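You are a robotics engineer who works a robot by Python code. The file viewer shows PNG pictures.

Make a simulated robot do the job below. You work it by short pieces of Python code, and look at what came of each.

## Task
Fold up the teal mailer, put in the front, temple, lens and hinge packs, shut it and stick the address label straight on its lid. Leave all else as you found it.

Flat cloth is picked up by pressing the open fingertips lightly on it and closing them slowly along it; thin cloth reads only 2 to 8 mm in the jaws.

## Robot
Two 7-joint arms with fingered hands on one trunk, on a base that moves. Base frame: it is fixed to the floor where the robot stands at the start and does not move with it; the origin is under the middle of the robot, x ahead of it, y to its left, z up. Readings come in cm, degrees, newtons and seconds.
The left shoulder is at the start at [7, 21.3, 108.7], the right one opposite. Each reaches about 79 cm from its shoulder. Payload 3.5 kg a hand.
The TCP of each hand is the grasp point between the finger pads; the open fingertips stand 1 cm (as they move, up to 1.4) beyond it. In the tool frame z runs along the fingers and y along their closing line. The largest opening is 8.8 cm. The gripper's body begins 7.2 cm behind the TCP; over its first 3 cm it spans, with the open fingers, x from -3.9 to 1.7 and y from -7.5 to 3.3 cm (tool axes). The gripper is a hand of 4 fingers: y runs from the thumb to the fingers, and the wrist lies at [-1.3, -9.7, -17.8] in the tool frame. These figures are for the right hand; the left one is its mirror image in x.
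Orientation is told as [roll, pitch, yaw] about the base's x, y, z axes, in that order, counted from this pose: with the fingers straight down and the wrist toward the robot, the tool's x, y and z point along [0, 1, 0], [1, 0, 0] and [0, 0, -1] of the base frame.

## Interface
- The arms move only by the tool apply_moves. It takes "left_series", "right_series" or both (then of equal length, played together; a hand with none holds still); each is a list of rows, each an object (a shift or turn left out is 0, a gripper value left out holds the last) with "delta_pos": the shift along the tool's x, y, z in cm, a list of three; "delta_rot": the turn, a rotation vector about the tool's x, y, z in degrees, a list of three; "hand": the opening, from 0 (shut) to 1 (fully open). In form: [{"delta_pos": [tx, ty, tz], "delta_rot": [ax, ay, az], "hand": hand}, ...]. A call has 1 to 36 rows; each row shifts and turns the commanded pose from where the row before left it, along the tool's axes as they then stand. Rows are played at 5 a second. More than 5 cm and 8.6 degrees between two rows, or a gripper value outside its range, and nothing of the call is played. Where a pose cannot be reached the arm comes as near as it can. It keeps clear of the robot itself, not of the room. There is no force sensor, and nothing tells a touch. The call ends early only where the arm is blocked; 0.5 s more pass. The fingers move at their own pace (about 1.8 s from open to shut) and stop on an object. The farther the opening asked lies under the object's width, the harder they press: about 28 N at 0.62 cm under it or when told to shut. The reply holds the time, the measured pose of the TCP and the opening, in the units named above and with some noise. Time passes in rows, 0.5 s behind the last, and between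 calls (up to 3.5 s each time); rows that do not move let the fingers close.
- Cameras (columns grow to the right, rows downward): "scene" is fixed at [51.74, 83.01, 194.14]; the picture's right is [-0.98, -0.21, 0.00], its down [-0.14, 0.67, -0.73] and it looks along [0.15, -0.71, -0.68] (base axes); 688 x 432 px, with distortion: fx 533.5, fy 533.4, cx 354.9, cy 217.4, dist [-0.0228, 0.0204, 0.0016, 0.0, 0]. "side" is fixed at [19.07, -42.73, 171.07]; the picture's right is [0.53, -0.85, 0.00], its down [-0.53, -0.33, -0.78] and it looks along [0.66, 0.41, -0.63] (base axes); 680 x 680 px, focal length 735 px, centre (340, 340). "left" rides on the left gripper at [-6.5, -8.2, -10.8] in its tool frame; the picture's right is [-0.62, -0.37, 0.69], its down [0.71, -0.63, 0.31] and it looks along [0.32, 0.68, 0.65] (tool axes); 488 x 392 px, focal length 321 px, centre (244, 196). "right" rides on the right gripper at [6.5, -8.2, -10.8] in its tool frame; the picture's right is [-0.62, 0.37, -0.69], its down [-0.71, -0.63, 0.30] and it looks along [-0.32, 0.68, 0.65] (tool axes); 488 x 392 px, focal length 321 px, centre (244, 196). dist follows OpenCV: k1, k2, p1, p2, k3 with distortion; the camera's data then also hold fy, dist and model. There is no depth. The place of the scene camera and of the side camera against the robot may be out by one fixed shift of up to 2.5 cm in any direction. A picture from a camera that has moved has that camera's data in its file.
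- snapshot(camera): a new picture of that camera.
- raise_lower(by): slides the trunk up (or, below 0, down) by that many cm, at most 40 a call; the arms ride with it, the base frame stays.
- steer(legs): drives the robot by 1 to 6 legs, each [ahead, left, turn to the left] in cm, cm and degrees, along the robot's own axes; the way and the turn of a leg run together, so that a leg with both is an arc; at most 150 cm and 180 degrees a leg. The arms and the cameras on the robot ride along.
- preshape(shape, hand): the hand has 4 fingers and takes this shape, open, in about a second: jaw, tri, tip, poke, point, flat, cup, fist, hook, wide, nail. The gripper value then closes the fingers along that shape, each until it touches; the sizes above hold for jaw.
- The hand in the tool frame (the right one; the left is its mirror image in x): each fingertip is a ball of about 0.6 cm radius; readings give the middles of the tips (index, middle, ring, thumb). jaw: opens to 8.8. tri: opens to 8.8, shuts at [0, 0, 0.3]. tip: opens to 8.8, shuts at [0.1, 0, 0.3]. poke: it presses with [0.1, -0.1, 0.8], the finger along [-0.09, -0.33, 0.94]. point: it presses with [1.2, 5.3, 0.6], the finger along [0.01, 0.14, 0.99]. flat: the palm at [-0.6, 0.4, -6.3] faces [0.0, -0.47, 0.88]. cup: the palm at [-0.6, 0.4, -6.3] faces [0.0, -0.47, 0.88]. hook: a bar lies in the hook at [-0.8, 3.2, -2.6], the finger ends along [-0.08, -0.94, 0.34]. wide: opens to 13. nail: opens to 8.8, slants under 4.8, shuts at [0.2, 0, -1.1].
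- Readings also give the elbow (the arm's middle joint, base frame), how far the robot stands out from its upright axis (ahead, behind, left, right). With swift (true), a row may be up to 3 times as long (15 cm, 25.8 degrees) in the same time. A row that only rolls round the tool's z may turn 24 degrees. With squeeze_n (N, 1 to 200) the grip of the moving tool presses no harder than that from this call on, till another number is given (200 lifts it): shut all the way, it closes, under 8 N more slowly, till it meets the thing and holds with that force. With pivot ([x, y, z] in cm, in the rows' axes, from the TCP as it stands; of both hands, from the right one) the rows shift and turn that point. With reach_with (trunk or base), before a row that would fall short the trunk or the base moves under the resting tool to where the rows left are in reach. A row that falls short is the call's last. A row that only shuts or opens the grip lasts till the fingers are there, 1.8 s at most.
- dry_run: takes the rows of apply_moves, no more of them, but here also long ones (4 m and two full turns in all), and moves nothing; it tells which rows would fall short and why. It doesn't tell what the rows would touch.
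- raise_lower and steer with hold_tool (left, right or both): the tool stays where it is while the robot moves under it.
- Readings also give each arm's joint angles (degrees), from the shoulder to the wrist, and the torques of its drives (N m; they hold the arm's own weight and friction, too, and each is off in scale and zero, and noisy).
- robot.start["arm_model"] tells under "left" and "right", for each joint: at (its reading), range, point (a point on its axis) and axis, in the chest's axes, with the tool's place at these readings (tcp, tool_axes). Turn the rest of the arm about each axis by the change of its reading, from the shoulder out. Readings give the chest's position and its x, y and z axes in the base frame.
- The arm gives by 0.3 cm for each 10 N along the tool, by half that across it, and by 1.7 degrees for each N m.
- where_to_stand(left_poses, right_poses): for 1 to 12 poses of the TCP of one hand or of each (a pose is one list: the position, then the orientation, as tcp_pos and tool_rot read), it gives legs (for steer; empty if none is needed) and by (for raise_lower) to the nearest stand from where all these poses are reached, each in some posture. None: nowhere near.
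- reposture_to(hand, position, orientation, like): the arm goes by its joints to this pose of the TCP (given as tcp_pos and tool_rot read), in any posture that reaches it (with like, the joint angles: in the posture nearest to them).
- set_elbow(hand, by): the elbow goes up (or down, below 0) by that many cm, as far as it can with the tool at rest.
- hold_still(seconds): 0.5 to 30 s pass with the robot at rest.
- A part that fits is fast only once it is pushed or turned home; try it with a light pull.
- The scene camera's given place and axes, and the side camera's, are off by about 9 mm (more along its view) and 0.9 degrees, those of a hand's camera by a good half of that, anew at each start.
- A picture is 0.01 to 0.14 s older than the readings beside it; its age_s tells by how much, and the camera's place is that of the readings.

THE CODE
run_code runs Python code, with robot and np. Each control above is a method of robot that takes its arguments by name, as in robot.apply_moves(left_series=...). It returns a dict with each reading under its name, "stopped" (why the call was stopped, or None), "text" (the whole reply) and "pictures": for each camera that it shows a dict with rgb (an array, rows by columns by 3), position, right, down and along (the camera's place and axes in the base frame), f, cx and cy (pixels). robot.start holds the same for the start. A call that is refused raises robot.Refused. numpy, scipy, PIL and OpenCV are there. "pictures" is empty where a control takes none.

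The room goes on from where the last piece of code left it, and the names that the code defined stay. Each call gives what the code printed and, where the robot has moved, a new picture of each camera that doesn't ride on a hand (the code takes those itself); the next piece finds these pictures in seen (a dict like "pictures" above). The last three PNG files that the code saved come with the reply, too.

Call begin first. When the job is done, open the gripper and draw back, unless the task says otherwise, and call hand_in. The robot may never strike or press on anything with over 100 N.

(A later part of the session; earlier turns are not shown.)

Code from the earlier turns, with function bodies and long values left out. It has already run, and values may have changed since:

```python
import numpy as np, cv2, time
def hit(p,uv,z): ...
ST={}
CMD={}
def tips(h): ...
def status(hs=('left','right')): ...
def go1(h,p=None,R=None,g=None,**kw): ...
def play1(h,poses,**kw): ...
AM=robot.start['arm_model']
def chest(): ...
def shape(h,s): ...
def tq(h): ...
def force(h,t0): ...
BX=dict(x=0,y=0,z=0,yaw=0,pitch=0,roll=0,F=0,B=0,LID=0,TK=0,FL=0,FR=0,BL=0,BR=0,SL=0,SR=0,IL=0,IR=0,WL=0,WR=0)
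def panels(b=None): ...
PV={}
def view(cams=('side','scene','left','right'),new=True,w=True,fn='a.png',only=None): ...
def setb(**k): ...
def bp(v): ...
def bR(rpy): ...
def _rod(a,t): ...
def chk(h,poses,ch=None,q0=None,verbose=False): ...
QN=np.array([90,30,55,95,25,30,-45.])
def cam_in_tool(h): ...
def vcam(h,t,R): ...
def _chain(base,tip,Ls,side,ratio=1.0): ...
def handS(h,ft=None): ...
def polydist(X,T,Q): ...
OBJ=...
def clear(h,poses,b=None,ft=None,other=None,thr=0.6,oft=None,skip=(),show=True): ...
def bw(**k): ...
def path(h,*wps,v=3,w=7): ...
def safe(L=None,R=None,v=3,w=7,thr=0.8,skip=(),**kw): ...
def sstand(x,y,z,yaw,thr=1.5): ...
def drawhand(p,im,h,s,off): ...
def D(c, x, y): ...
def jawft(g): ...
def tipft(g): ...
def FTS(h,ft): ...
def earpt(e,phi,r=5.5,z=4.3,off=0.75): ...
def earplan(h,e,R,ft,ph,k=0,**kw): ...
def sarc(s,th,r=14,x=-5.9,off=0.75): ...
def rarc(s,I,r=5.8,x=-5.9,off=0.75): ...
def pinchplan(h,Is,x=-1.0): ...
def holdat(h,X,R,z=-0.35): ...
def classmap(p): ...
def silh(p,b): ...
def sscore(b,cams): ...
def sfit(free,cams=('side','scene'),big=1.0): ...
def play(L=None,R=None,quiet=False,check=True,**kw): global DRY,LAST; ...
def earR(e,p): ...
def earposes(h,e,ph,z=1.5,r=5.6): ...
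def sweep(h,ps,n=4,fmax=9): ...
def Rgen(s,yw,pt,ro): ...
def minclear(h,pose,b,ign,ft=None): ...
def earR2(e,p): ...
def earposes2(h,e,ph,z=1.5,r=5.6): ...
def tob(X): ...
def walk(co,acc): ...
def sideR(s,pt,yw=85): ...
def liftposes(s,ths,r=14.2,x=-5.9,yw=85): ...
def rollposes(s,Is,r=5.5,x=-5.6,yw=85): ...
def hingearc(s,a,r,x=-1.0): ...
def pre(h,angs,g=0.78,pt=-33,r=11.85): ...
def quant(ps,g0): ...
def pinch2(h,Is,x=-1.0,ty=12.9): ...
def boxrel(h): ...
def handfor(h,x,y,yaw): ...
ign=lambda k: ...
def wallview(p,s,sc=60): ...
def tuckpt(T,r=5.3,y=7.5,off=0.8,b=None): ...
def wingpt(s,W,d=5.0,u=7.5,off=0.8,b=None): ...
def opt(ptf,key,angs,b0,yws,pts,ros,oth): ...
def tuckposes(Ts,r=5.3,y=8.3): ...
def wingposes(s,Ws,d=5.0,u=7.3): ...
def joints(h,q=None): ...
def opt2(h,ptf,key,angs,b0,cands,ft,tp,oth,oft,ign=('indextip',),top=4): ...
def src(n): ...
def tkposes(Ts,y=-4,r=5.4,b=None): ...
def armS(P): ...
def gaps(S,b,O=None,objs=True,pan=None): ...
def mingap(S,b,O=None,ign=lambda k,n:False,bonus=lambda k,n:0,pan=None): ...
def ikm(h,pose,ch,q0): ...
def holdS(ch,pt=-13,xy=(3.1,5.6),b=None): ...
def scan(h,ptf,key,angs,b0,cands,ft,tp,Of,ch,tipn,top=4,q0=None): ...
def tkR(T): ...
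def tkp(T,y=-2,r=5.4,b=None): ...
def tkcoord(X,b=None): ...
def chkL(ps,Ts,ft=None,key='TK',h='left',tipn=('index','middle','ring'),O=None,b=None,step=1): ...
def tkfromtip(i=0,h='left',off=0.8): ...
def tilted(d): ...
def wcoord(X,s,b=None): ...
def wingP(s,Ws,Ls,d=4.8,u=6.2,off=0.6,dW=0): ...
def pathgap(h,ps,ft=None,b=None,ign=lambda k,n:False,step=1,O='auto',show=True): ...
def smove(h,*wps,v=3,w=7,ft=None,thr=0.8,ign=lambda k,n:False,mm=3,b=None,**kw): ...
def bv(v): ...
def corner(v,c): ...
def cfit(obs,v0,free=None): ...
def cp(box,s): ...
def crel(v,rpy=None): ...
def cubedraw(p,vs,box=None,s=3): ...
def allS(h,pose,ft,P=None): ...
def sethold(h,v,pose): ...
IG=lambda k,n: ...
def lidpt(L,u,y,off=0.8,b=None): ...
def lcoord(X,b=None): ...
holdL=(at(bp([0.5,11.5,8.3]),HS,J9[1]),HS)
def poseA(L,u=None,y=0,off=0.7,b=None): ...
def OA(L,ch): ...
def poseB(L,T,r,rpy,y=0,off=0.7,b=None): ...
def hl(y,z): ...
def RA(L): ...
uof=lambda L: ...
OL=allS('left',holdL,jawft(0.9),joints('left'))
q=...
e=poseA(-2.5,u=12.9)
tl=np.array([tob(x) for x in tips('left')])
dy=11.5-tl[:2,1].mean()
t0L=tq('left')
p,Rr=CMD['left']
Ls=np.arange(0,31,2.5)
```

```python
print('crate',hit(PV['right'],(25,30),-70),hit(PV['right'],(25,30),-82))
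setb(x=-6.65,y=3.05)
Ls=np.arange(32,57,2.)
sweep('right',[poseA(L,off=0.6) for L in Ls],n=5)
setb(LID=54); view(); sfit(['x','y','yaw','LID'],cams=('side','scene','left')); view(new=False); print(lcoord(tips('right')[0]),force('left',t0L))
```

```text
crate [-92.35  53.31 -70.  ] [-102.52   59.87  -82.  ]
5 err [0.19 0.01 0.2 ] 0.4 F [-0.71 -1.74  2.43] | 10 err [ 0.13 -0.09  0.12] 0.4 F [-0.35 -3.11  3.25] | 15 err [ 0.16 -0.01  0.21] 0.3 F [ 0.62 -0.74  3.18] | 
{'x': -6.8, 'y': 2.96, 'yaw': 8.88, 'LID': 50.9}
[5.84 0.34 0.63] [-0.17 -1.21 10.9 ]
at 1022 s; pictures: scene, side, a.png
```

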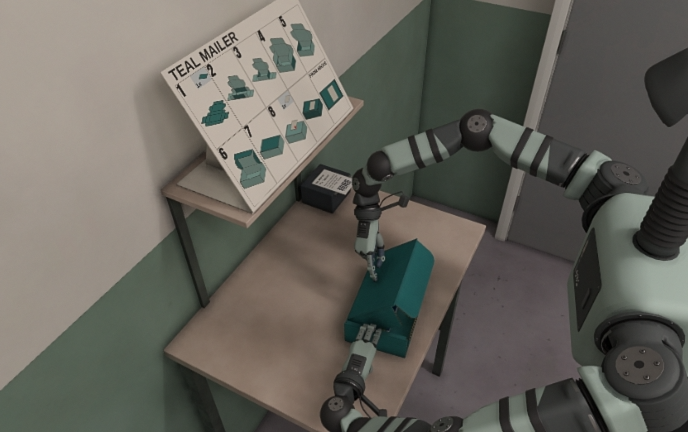

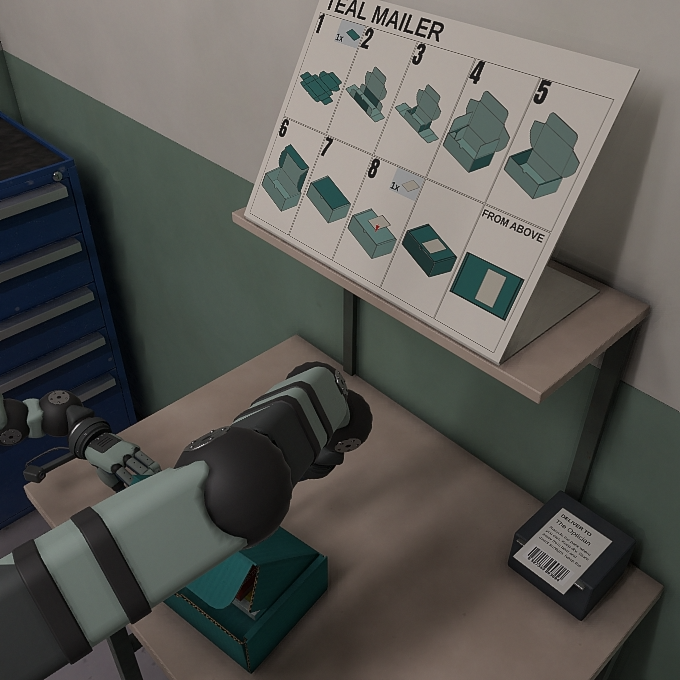

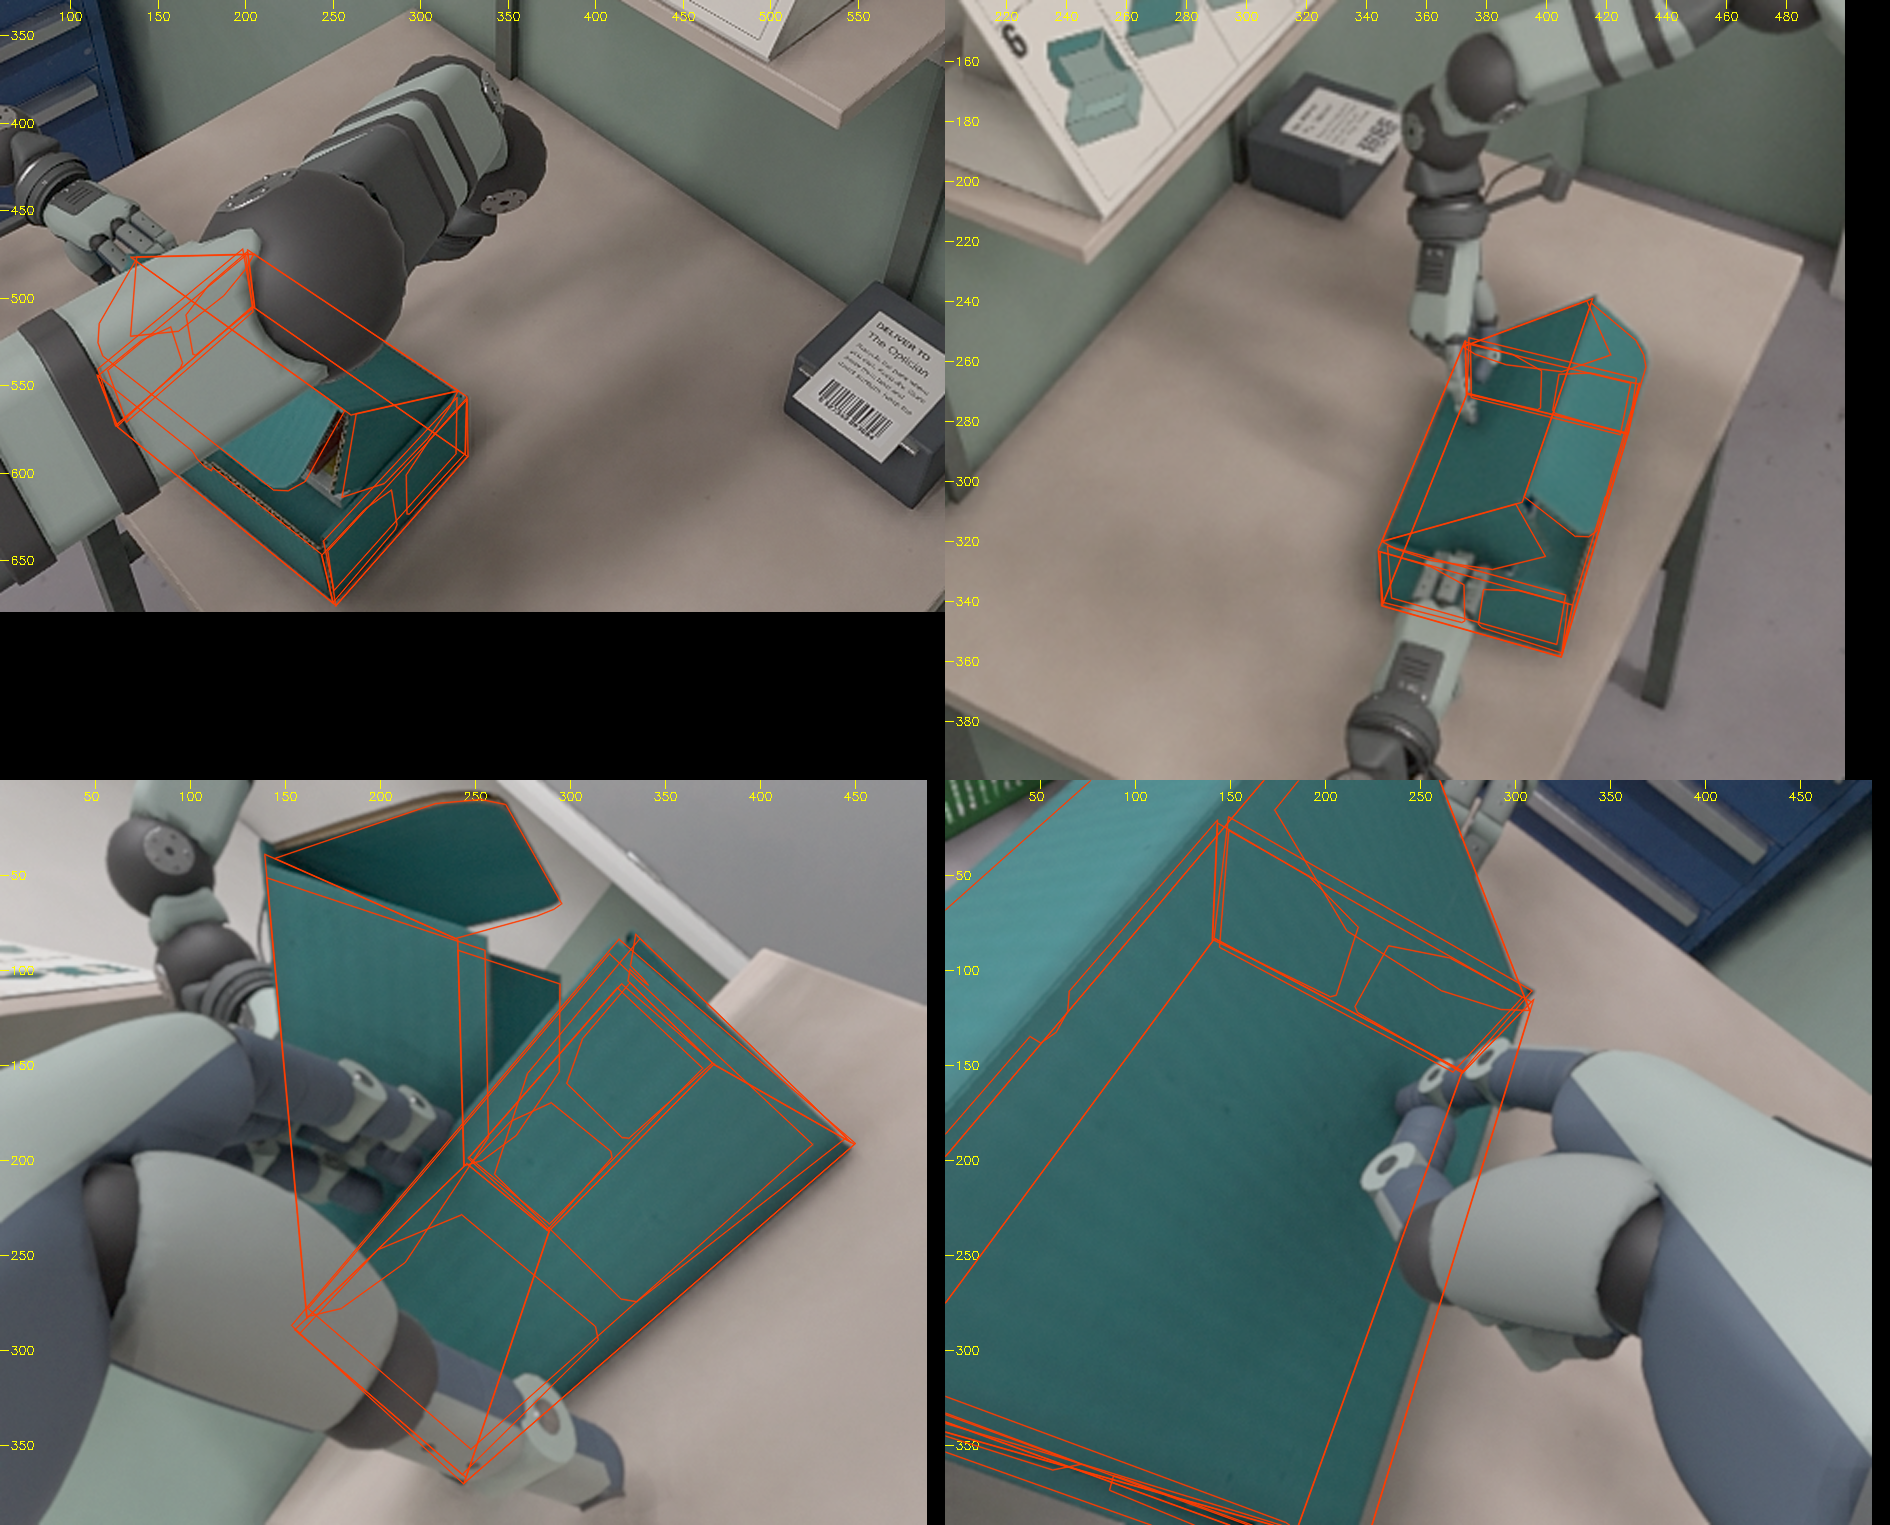

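```python
sfit(['B','LID'],cams=('side','scene','left')); Bf=BX['B']; Lf=BX['LID']; setb(B=87.75,LID=50.9,x=-6.7,y=3.0)
sweep('right',[poseA(L,u=u_,off=0.6) for L,u_ in zip((58,60,62,64),(5.5,5.3,5.1,5.0))],n=4)
p,Rr=CMD['left']; go1('left',p+bv([0,0.1,1.4]),Rr,v=0.25,quiet=True)
p,Rr=CMD['left']; go1('left',p+bv([0,3,2]),Rr,v=1.2)
setb(LID=59); view(); sfit(['x','y','yaw','LID'],cams=('side','scene','left')); view(new=False); print(lcoord(tips('right')[0]))
```

```text
{'B': 89.45, 'LID': 48.55}
4 err [ 0.14 -0.01  0.13] 0.6 F [-1.47 -3.04  4.3 ] | 
L pos [-9.8  21.11  7.82] rpy [ -0.  -45.1 -81.2] err [ 0.   -0.05  0.12] 0.1deg w 7.96 q [ 67.  28.  60.  55. -36. -61. -96.]
{'x': -6.73, 'y': 3.03, 'yaw': 8.96, 'LID': 59.65}
[4.97 0.05 0.53]
at 1026 s; pictures: scene, side, a.png
```

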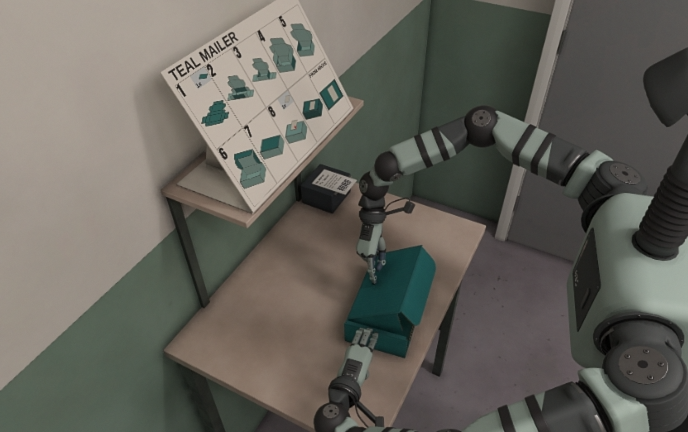

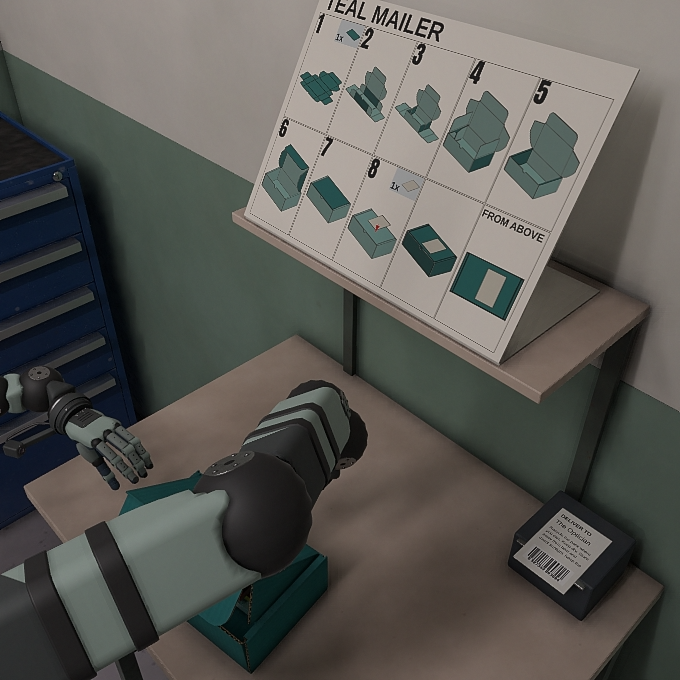

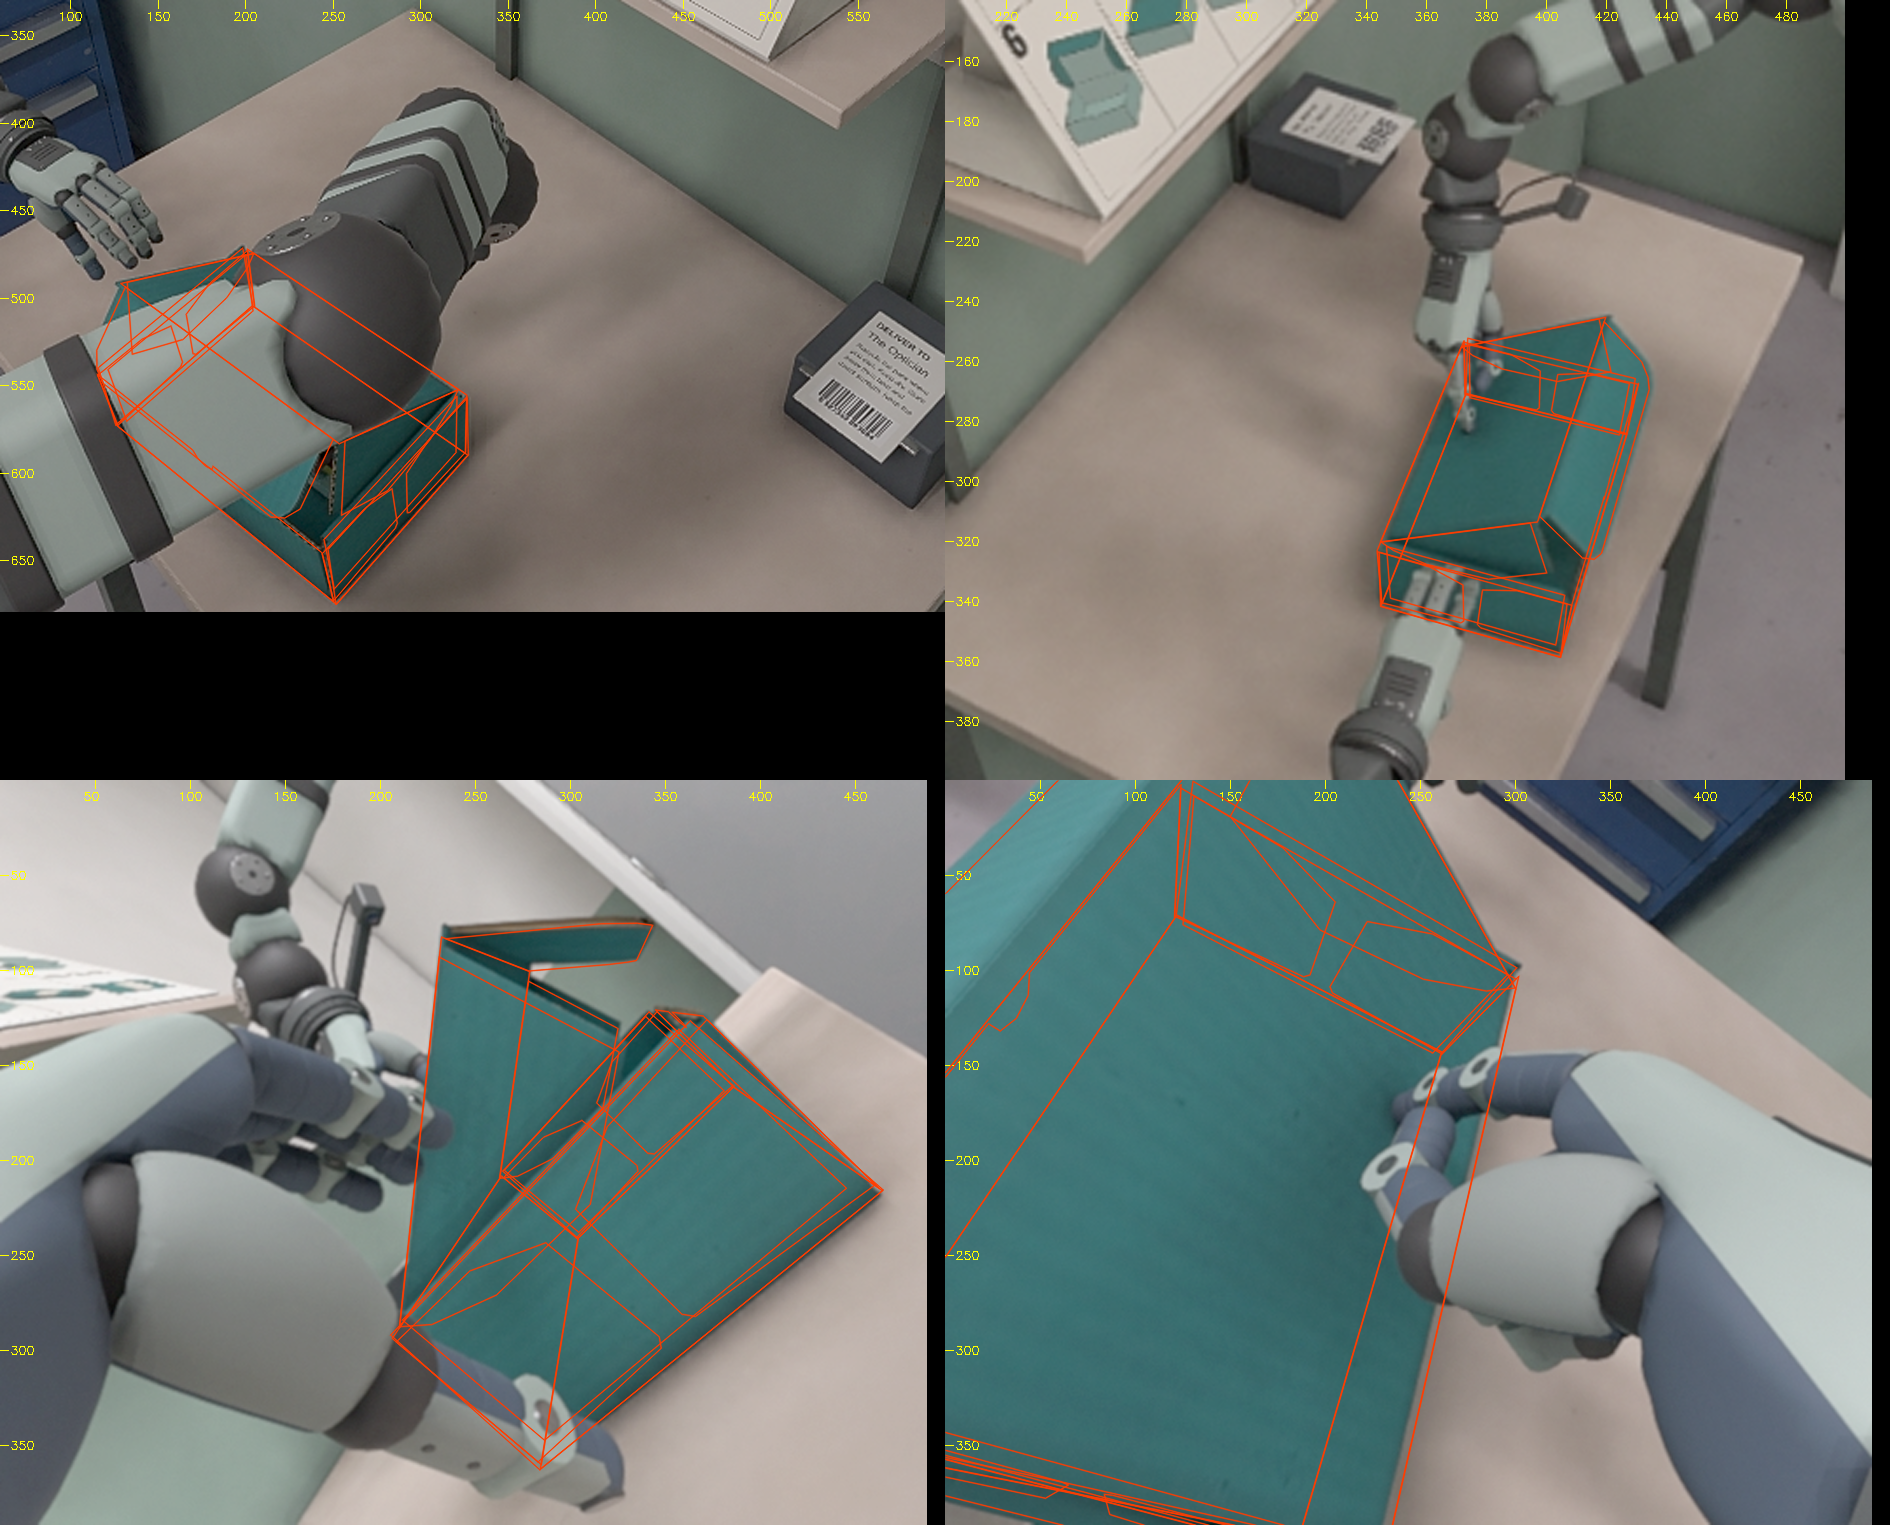

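```python
import inspect
status()
print(BX)
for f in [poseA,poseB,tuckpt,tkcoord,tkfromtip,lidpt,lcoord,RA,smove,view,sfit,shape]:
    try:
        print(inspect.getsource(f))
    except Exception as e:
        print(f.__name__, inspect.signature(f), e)
view(new=True)
```

```text
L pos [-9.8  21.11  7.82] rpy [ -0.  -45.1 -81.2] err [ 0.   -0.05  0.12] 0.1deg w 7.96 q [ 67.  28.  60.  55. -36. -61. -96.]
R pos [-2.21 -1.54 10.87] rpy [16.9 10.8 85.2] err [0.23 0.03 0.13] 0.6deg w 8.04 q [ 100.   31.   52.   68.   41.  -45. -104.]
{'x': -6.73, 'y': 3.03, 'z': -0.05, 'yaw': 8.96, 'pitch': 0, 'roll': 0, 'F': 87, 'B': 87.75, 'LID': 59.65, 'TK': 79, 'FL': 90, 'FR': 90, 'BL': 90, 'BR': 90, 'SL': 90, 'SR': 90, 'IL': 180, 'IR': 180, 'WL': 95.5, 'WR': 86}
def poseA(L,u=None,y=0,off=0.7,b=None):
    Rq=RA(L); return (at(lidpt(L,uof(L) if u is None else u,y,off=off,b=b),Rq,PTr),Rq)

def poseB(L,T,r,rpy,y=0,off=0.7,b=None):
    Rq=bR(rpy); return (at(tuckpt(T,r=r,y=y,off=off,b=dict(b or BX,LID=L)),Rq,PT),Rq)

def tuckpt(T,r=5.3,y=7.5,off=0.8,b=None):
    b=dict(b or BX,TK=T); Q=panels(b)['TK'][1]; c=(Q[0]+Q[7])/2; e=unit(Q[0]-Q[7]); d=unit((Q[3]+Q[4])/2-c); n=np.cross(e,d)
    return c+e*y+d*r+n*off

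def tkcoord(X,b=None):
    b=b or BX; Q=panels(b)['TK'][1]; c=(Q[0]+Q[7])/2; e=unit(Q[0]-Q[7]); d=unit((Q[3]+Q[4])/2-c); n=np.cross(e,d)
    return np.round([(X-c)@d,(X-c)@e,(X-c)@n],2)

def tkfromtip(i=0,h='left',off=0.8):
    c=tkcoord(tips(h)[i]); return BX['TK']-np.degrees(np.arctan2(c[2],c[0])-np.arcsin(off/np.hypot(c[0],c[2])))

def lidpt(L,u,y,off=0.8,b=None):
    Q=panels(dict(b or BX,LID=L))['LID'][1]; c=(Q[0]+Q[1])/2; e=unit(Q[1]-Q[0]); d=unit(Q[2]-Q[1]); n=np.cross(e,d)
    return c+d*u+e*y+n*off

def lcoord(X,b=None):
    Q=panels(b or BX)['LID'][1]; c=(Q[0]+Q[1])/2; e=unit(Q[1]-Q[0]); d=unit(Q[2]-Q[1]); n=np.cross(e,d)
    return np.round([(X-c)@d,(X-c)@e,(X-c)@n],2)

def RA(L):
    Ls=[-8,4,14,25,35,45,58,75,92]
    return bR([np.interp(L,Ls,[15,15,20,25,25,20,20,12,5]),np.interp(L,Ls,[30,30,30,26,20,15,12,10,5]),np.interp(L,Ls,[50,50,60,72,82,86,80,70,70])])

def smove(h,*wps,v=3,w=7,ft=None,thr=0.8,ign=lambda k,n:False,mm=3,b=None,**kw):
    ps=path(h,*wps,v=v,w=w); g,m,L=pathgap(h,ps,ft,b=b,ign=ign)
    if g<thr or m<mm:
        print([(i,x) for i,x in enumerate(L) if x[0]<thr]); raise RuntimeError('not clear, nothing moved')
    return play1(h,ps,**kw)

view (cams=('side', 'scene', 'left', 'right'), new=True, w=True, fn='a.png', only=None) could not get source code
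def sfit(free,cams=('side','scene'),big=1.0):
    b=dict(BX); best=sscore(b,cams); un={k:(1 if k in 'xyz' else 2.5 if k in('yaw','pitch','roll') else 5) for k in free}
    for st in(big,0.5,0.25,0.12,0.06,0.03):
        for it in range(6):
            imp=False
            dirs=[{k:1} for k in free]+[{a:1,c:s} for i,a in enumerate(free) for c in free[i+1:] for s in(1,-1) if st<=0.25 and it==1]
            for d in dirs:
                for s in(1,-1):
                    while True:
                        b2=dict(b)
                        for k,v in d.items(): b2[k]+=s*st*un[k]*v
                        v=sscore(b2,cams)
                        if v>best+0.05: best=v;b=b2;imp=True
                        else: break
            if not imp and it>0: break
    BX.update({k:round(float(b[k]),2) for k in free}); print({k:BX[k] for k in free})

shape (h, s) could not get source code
at 1026 s; pictures: a.png
```

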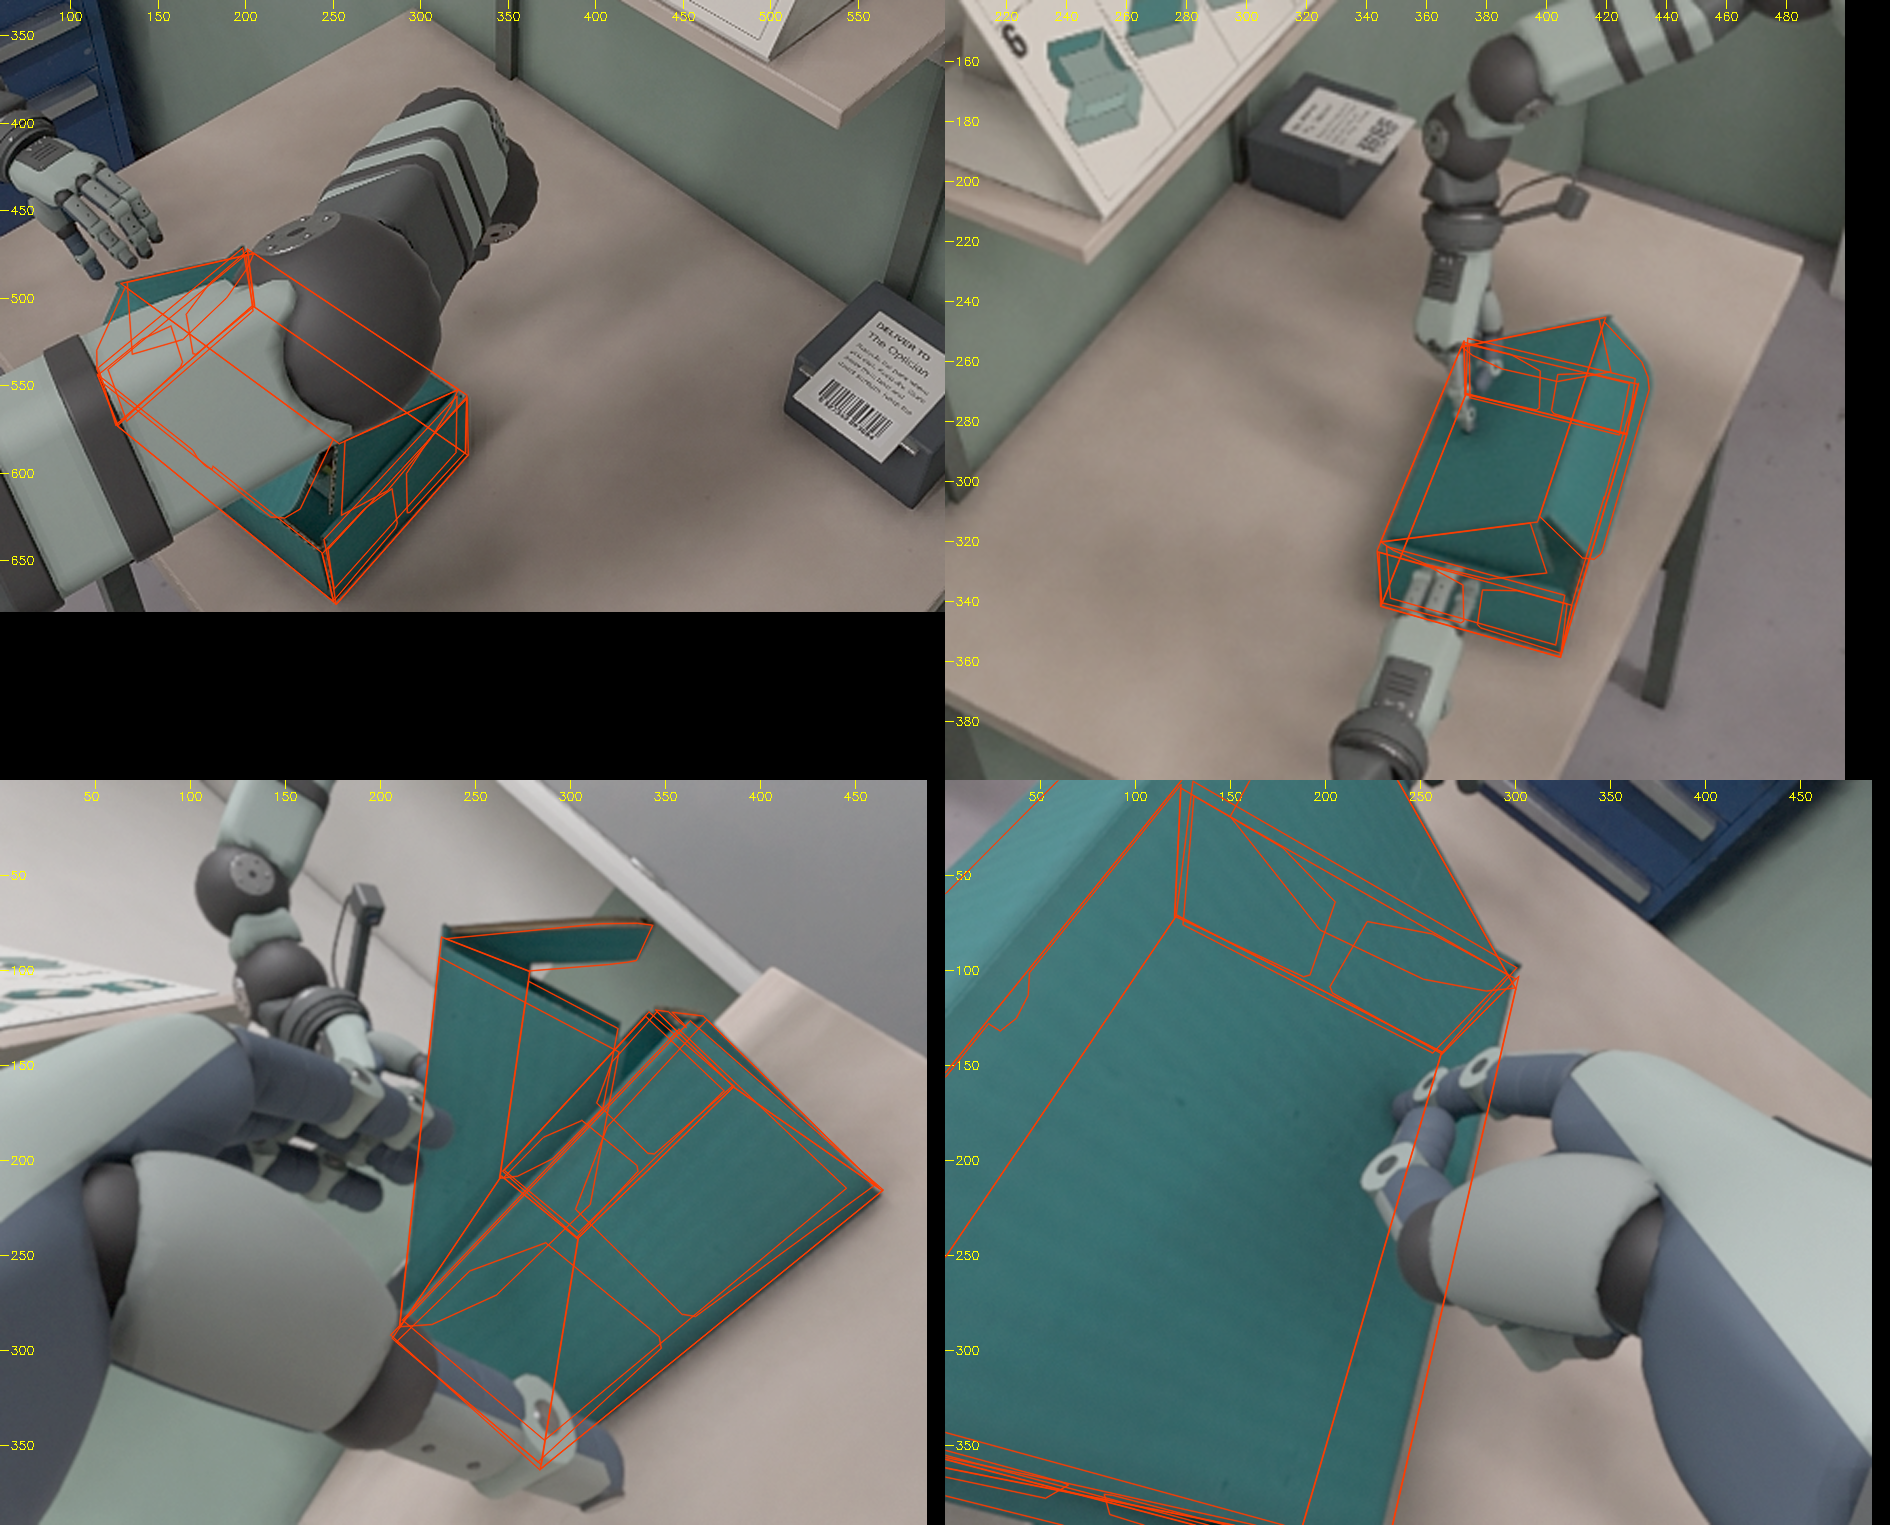

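```python
P=panels(BX)
print(P.keys())
print('F',np.round([tob(q) for q in P['F'][1]],2))
print('TK',np.round([tob(q) for q in P['TK'][1]],2))
print('LID',np.round([tob(q) for q in P['LID'][1]],2))
print('WL',np.round([tob(q) for q in P['WL'][1]],2))
for L in (59.6,62,64,66,68,70,75,80,85,92):
    print(L,[ (T,np.round(tob(tuckpt(T,r=6.7,y=0,off=0,b=dict(BX,LID=L)))[[0,2]],2).tolist()) for T in (79,90,100,105,110,115)])
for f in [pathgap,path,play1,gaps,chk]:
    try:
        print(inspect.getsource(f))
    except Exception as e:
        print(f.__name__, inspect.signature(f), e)
print(FTS.keys())
```

```text
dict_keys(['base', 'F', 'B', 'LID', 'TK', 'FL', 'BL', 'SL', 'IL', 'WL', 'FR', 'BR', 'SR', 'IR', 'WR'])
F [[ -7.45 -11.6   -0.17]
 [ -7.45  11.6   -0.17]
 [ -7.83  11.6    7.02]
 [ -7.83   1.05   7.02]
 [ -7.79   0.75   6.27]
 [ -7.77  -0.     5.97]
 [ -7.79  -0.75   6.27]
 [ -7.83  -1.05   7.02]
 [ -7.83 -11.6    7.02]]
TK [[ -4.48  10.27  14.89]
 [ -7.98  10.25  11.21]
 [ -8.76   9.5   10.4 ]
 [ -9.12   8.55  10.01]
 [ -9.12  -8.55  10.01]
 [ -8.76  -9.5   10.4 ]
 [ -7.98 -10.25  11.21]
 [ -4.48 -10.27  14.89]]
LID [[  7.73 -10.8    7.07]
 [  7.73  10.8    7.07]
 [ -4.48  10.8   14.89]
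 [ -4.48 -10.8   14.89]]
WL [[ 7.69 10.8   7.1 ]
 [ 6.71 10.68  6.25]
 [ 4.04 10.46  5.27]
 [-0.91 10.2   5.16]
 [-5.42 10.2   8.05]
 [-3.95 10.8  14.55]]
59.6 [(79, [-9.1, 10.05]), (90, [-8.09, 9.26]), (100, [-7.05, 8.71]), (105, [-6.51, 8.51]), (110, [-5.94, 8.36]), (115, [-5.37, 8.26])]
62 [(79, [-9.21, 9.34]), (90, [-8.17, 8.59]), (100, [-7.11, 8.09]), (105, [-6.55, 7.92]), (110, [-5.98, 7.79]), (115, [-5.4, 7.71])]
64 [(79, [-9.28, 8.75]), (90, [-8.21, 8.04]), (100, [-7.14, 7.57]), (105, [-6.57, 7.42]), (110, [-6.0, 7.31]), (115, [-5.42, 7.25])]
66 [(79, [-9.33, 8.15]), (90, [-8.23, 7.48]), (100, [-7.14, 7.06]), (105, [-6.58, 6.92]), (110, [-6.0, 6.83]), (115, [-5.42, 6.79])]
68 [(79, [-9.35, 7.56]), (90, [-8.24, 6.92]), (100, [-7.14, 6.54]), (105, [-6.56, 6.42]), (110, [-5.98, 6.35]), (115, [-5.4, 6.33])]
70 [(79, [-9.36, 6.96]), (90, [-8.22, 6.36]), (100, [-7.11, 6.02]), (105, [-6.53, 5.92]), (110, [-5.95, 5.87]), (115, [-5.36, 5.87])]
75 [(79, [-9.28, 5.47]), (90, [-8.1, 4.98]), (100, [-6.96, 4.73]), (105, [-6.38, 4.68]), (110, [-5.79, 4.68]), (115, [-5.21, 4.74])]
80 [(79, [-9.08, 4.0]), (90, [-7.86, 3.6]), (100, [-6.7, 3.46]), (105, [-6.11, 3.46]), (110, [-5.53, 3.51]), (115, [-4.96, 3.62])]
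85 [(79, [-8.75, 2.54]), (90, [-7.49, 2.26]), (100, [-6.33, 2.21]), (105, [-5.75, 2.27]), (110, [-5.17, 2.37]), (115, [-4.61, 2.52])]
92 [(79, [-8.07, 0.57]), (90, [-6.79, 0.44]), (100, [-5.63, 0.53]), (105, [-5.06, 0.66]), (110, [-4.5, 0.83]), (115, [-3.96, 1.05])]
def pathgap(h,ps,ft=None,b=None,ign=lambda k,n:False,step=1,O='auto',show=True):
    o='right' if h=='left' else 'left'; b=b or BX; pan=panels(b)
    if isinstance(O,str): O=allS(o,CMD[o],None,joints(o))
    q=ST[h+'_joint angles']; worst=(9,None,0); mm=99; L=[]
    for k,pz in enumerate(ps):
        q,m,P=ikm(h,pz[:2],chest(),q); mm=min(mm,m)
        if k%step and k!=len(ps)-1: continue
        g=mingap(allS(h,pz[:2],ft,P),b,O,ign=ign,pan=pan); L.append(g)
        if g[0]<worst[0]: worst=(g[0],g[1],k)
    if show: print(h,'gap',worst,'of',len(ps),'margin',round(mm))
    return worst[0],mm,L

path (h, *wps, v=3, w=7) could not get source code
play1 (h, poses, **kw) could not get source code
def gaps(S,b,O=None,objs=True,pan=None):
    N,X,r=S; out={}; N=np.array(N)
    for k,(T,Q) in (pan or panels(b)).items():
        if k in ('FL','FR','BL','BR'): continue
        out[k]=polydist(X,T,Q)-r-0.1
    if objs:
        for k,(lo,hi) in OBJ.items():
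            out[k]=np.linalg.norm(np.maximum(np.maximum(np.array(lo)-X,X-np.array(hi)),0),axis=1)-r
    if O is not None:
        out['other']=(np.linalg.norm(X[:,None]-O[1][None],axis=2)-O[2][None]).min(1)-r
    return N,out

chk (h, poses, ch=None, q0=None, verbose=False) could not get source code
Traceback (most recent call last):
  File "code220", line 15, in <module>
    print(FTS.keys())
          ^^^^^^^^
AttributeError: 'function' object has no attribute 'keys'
at 1026 s; pictures: none, as the robot has not moved
```

```python
p,R=CMD['left'][:2]
print(tob(p))
smove('left',(p+bv([0,3,3]),R),ft=jawft(0.9),ign=IG)
shape('left','point')
status()
rB=(12,-35,-45)
for T in (60,79,90,100,110):
    pz=poseB(59.6,T,4.8,rB)
    print(T,np.round(tob(pz[0]),1),np.round(tob(tuckpt(T,r=4.8,y=0,off=0.7,b=BX)),2))
p,R=CMD['left'][:2]
wps=[(bp([-13,19,14]),bR((6,-40,-70))),(bp([-17,8,14]),bR(rB)),poseB(59.6,55,4.8,rB)]
ps=path('left',*wps)
g,m,L=pathgap('left',ps,'point',ign=IG)
print([x for x in L][::3])
```

```text
[-0.21 18.39  7.7 ]
left gap (5.0, ('LID', 'middletip'), 0) of 2 margin 51
L pos [-10.31  24.25  10.86] rpy [ -0.1 -45.1 -81.1] err [-0.04  0.13  0.16] 0.1deg w 7.96 q [ 72.  34.  59.  60. -37. -62. -93.]
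L pos [-10.32  24.24  10.84] rpy [ -0.1 -45.1 -81.1] err [-0.05  0.11  0.14] 0.1deg w 0.0 q [ 72.  34.  59.  60. -37. -62. -93.]
R pos [-2.18 -1.47 10.69] rpy [16.9 10.9 85.2] err [ 0.26  0.09 -0.05] 0.5deg w 8.06 q [ 100.   31.   52.   68.   41.  -45. -104.]
60 [-11.4   3.8  10.7] [-9.06  0.   13.3 ]
79 [-10.6   3.8   9.3] [-8.3  -0.   11.89]
90 [-10.    3.8   8.6] [-7.66 -0.   11.22]
100 [-9.3  3.8  8.1] [-6.97 -0.   10.72]
110 [-8.5  3.8  7.7] [-6.21  0.   10.35]
left gap (1.81, ('TK', 'indextip'), 12) of 13 margin -34
[(5.64, ('WL', 'indextip')), (6.63, ('TK', 'indextip')), (6.98, ('TK', 'indextip')), (7.69, ('TK', 'indextip')), (1.81, ('TK', 'indextip'))]
at 1029 s; pictures: scene, side
```

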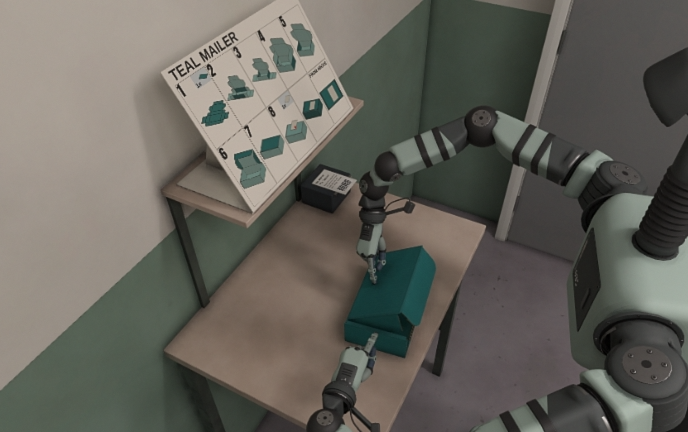

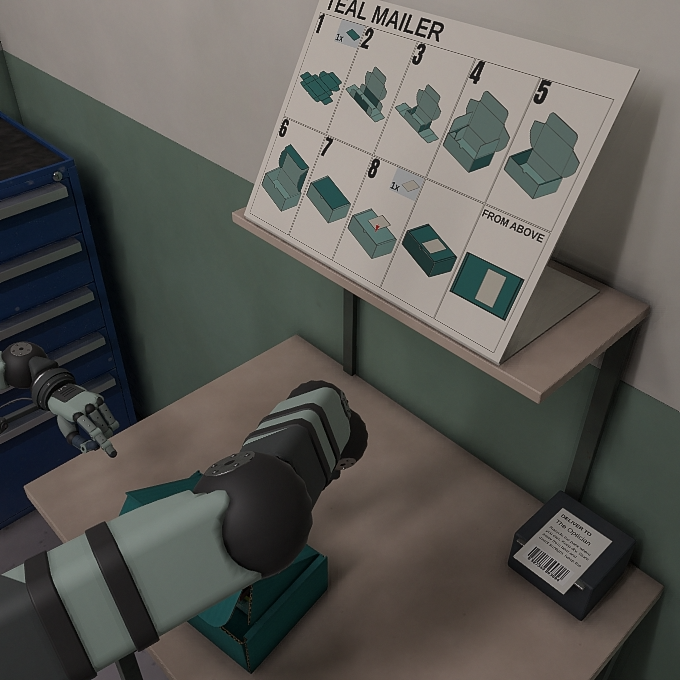

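```python
q=joints('left')
for pz in ps:
    q,m,P=ikm('left',pz[:2],chest(),q); print(np.round(tob(pz[0]),1),np.round(q),round(m))
for rB in [(12,-35,-45),(12,-35,-55),(12,-45,-55),(12,-45,-65),(0,-45,-60),(20,-40,-60)]:
    q=joints('left'); out=[]
    for T in (55,79,100,110):
        pz=poseB(59.6,T,4.8,rB)
        q,m,P=ikm('left',pz[:2],chest(),q)
        g=mingap(allS('left',pz[:2],'point',P),dict(BX,TK=max(T,79)),allS('right',CMD['right'],None,joints('right')),ign=lambda k,n:IG(k,n) or (k=='TK' and n=='indextip'))
        out.append((round(m),g))
    print(rB,out)
```

```text
Traceback (most recent call last):
  File "code222", line 4, in <module>
    q,m,P=ikm('left',pz[:2],chest(),q); print(np.round(tob(pz[0]),1),np.round(q),round(m))
          ~~~^^^^^^^^^^^^^^^^^^^^^^^^^
  File "code139", line 2, in ikm
    q,e,a,m,P=ik(h,pose[0],pose[1],q0,ch,it=30); return q,(m if e<0.15 and a<0.5 else -10*e-a),P
              ~~^^^^^^^^^^^^^^^^^^^^^^^^^^^^^^^
  File "code34", line 6, in ik
    pp,RR,P,A=fk(h,q,True)
              ~~^^^^^^^^^^
ValueError: operands could not be broadcast together with shapes (7,3) (7,)
at 1029 s; pictures: none, as the robot has not moved
```

```python
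def qq(h): return np.array(ST[h+'_joint angles'],float)
q=qq('left')
for pz in ps:
    q,m,P=ikm('left',pz[:2],chest(),q); print(np.round(tob(pz[0]),1),np.round(q),round(m))
for rB in [(12,-35,-45),(12,-35,-55),(12,-45,-55),(12,-45,-65),(0,-45,-60),(20,-40,-60)]:
    q=qq('left'); out=[]
    for T in (55,79,100,110):
        pz=poseB(59.6,T,4.8,rB)
        q,m,P=ikm('left',pz[:2],chest(),q)
        g=mingap(allS('left',pz[:2],'point',P),dict(BX,TK=max(T,79)),allS('right',CMD['right'],None,joints('right')),ign=lambda k,n:IG(k,n) or (k=='TK' and n=='indextip'))
        out.append((round(m),g))
    print(rB,out)
print(AM['left'] if 'left' in AM else AM)
```

```text
[-2.8 20.9 11.3] [  76.   42.   58.   78.  -25.  -50. -106.] 59
[-5.3 20.4 12. ] [  79.   48.   56.   92.  -22.  -38. -112.] 52
[-7.9 20.  12.6] [  81.   53.   53.  104.  -20.  -28. -117.] 40
[-10.4  19.5  13.2] [  82.   58.   51.  115.  -20.  -18. -121.] 29
[-13.   19.   13.8] [  81.   62.   50.  124.  -22.   -8. -127.] 20
[-13.8  16.8  13.8] [  76.   59.   52.  130.  -25.    5. -132.] 14
[-14.6  14.6  13.8] [  67.   55.   57.  134.  -31.   18. -139.] 10
[-15.4  12.4  13.8] [  55.   50.   65.  137.  -37.   30. -151.] 7
[-16.2  10.2  13.8] [  40.   41.   73.  138.  -49.   39. -169.] 3
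[-17.    8.   13.8] [  27.   29.   79.  137.  -64.   42. -171.] -34
[-15.2   6.6  12.9] [  41.   25.   67.  131.  -70.   45. -171.] -18
[-13.3   5.2  12. ] [  48.   22.   63.  125.  -69.   48. -171.] -3
[-11.5   3.8  11.1] [  53.   19.   60.  120.  -65.   50. -163.] 9
(12, -35, -45) [(9, (2.94, ('TK', 'index'))), (16, (1.05, ('TK', 'index'))), (22, (0.87, ('TK', 'index'))), (25, (0.74, ('TK', 'index')))]
(12, -35, -55) [(24, (2.9, ('TK', 'index'))), (28, (1.01, ('TK', 'index'))), (32, (0.81, ('TK', 'index'))), (34, (0.68, ('TK', 'index')))]
(12, -45, -55) [(22, (2.4, ('TK', 'ring'))), (25, (0.51, ('TK', 'ring'))), (28, (0.78, ('TK', 'ring'))), (30, (0.74, ('TK', 'index')))]
(12, -45, -65) [(33, (1.63, ('TK', 'ring'))), (35, (-0.26, ('TK', 'ring'))), (37, (-0.21, ('TK', 'ring'))), (39, (-0.18, ('TK', 'ring')))]
(0, -45, -60) [(35, (1.09, ('TK', 'ring'))), (39, (-0.8, ('TK', 'ring'))), (44, (-0.67, ('TK', 'ring'))), (46, (-0.59, ('TK', 'ring')))]
(20, -40, -60) [(17, (2.93, ('TK', 'index'))), (20, (1.04, ('TK', 'index'))), (24, (0.9, ('TK', 'index'))), (26, (0.78, ('TK', 'index')))]
{'at': [153.89, -1.73, 34.59, 87.97, 34.3, -28.47, 0.68], 'range': [[-66.0, 170.0], [-23.0, 147.0], [-147.0, 147.0], [2.0, 144.0], [-84.0, 84.0], [-115.0, 115.0], [-172.0, 172.0]], 'point': [[6.72, 14.67, 0.02], [6.72, 21.42, 0.01], [10.6, 21.17, 7.96], [21.76, 18.92, 25.44], [39.51, 6.3, 20.47], [46.1, 6.25, 17.5], [49.43, 6.25, 13.12]], 'axis': [[0.0, -1.0, 0.0012], [-0.899, 0.0005, 0.4378], [-0.4376, 0.0291, -0.8987], [0.5213, 0.8226, -0.2272], [0.4115, -0.009, 0.9114], [-0.0093, -0.9999, -0.0057], [-0.605, 0.0011, 0.7962]], 'slides': [False, False, False, False, False, False, False], 'tcp': [55.86, 4.97, -0.25], 'tool_axes': [[-0.0001, 1.0, -0.0014], [1.0, 0.0001, 0.004], [0.004, -0.0014, -1.0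]]}
at 1029 s; pictures: none, as the robot has not moved
```

```python
rB=(12,-35,-55)
wps=[(bp([-10.5,19,12]),bR((6,-40,-78))),(bp([-12.5,11,11.5]),bR((12,-35,-65))),poseB(59.6,58,4.8,rB)]
smove('left',*wps,ft='point',ign=IG,thr=1.0,mm=8)
print(tkcoord(tips('left')[0]), force('left') if 'force' in globals() else None)
view(new=True)
```

```text
left gap (1.58, ('TK', 'indextip'), 9) of 10 margin 18
L pos [-17.85   5.31  10.9 ] rpy [ 11.5 -34.8 -45.6] err [ 0.14 -0.19  0.08] 0.5deg w 0.0 q [  69.   23.   51.  120.  -48.   43. -138.]
Traceback (most recent call last):
  File "code224", line 5, in <module>
    print(tkcoord(tips('left')[0]), force('left') if 'force' in globals() else None)
                                    ~~~~~^^^^^^^^
TypeError: force() missing 1 required positional argument: 't0'
at 1031 s; pictures: scene, side
```

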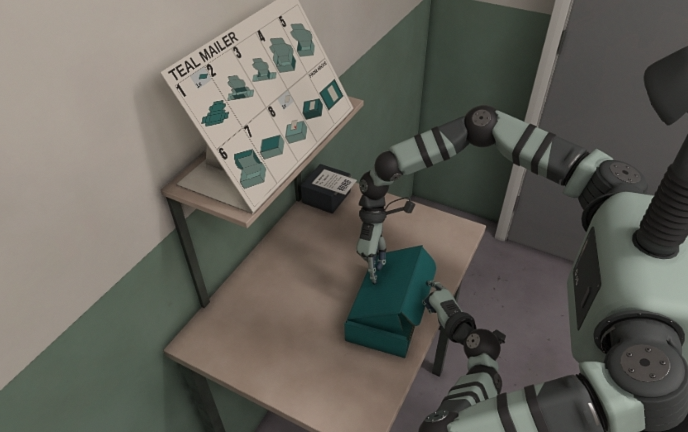

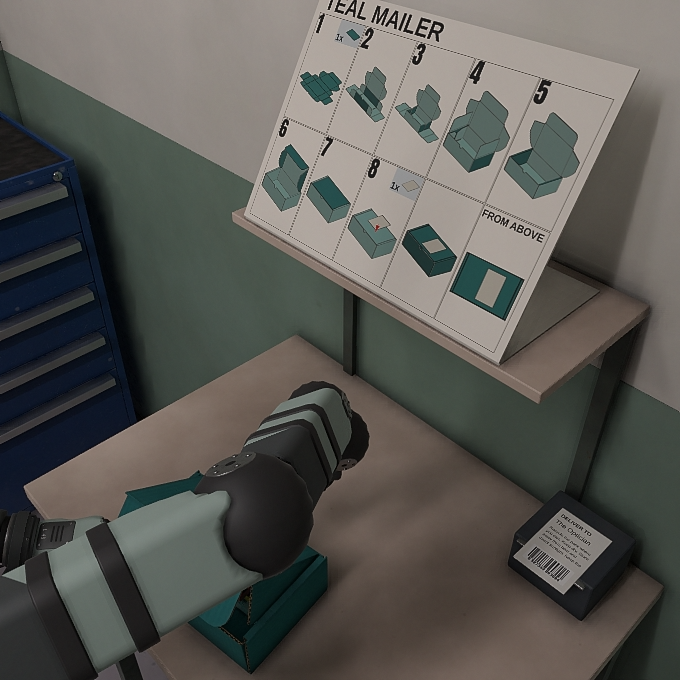

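```python
print(tkcoord(tips('left')[0]))
ps=[poseB(59.6,T,4.8,rB) for T in np.arange(62,92.1,3)]
play1('left',ps)
print(tkcoord(tips('left')[0]), tkfromtip(0,'left',0.7), lcoord(tips('right')[0]))
BX['TK']=round(float(tkfromtip(0,'left',0.7)),1)
view(new=True)
```

```text
[ 3.95 -0.26  2.45]
L pos [-16.5    5.54   8.49] rpy [ 12.1 -35.2 -46.1] err [-0.08 -0.21  0.02] 0.2deg w 0.0 q [  68.   21.   50.  113.  -47.   39. -135.]
[ 4.73 -0.34 -0.05] 88.11571354040527 [4.79 0.03 0.37]
at 1034 s; pictures: scene, side, a.png
```

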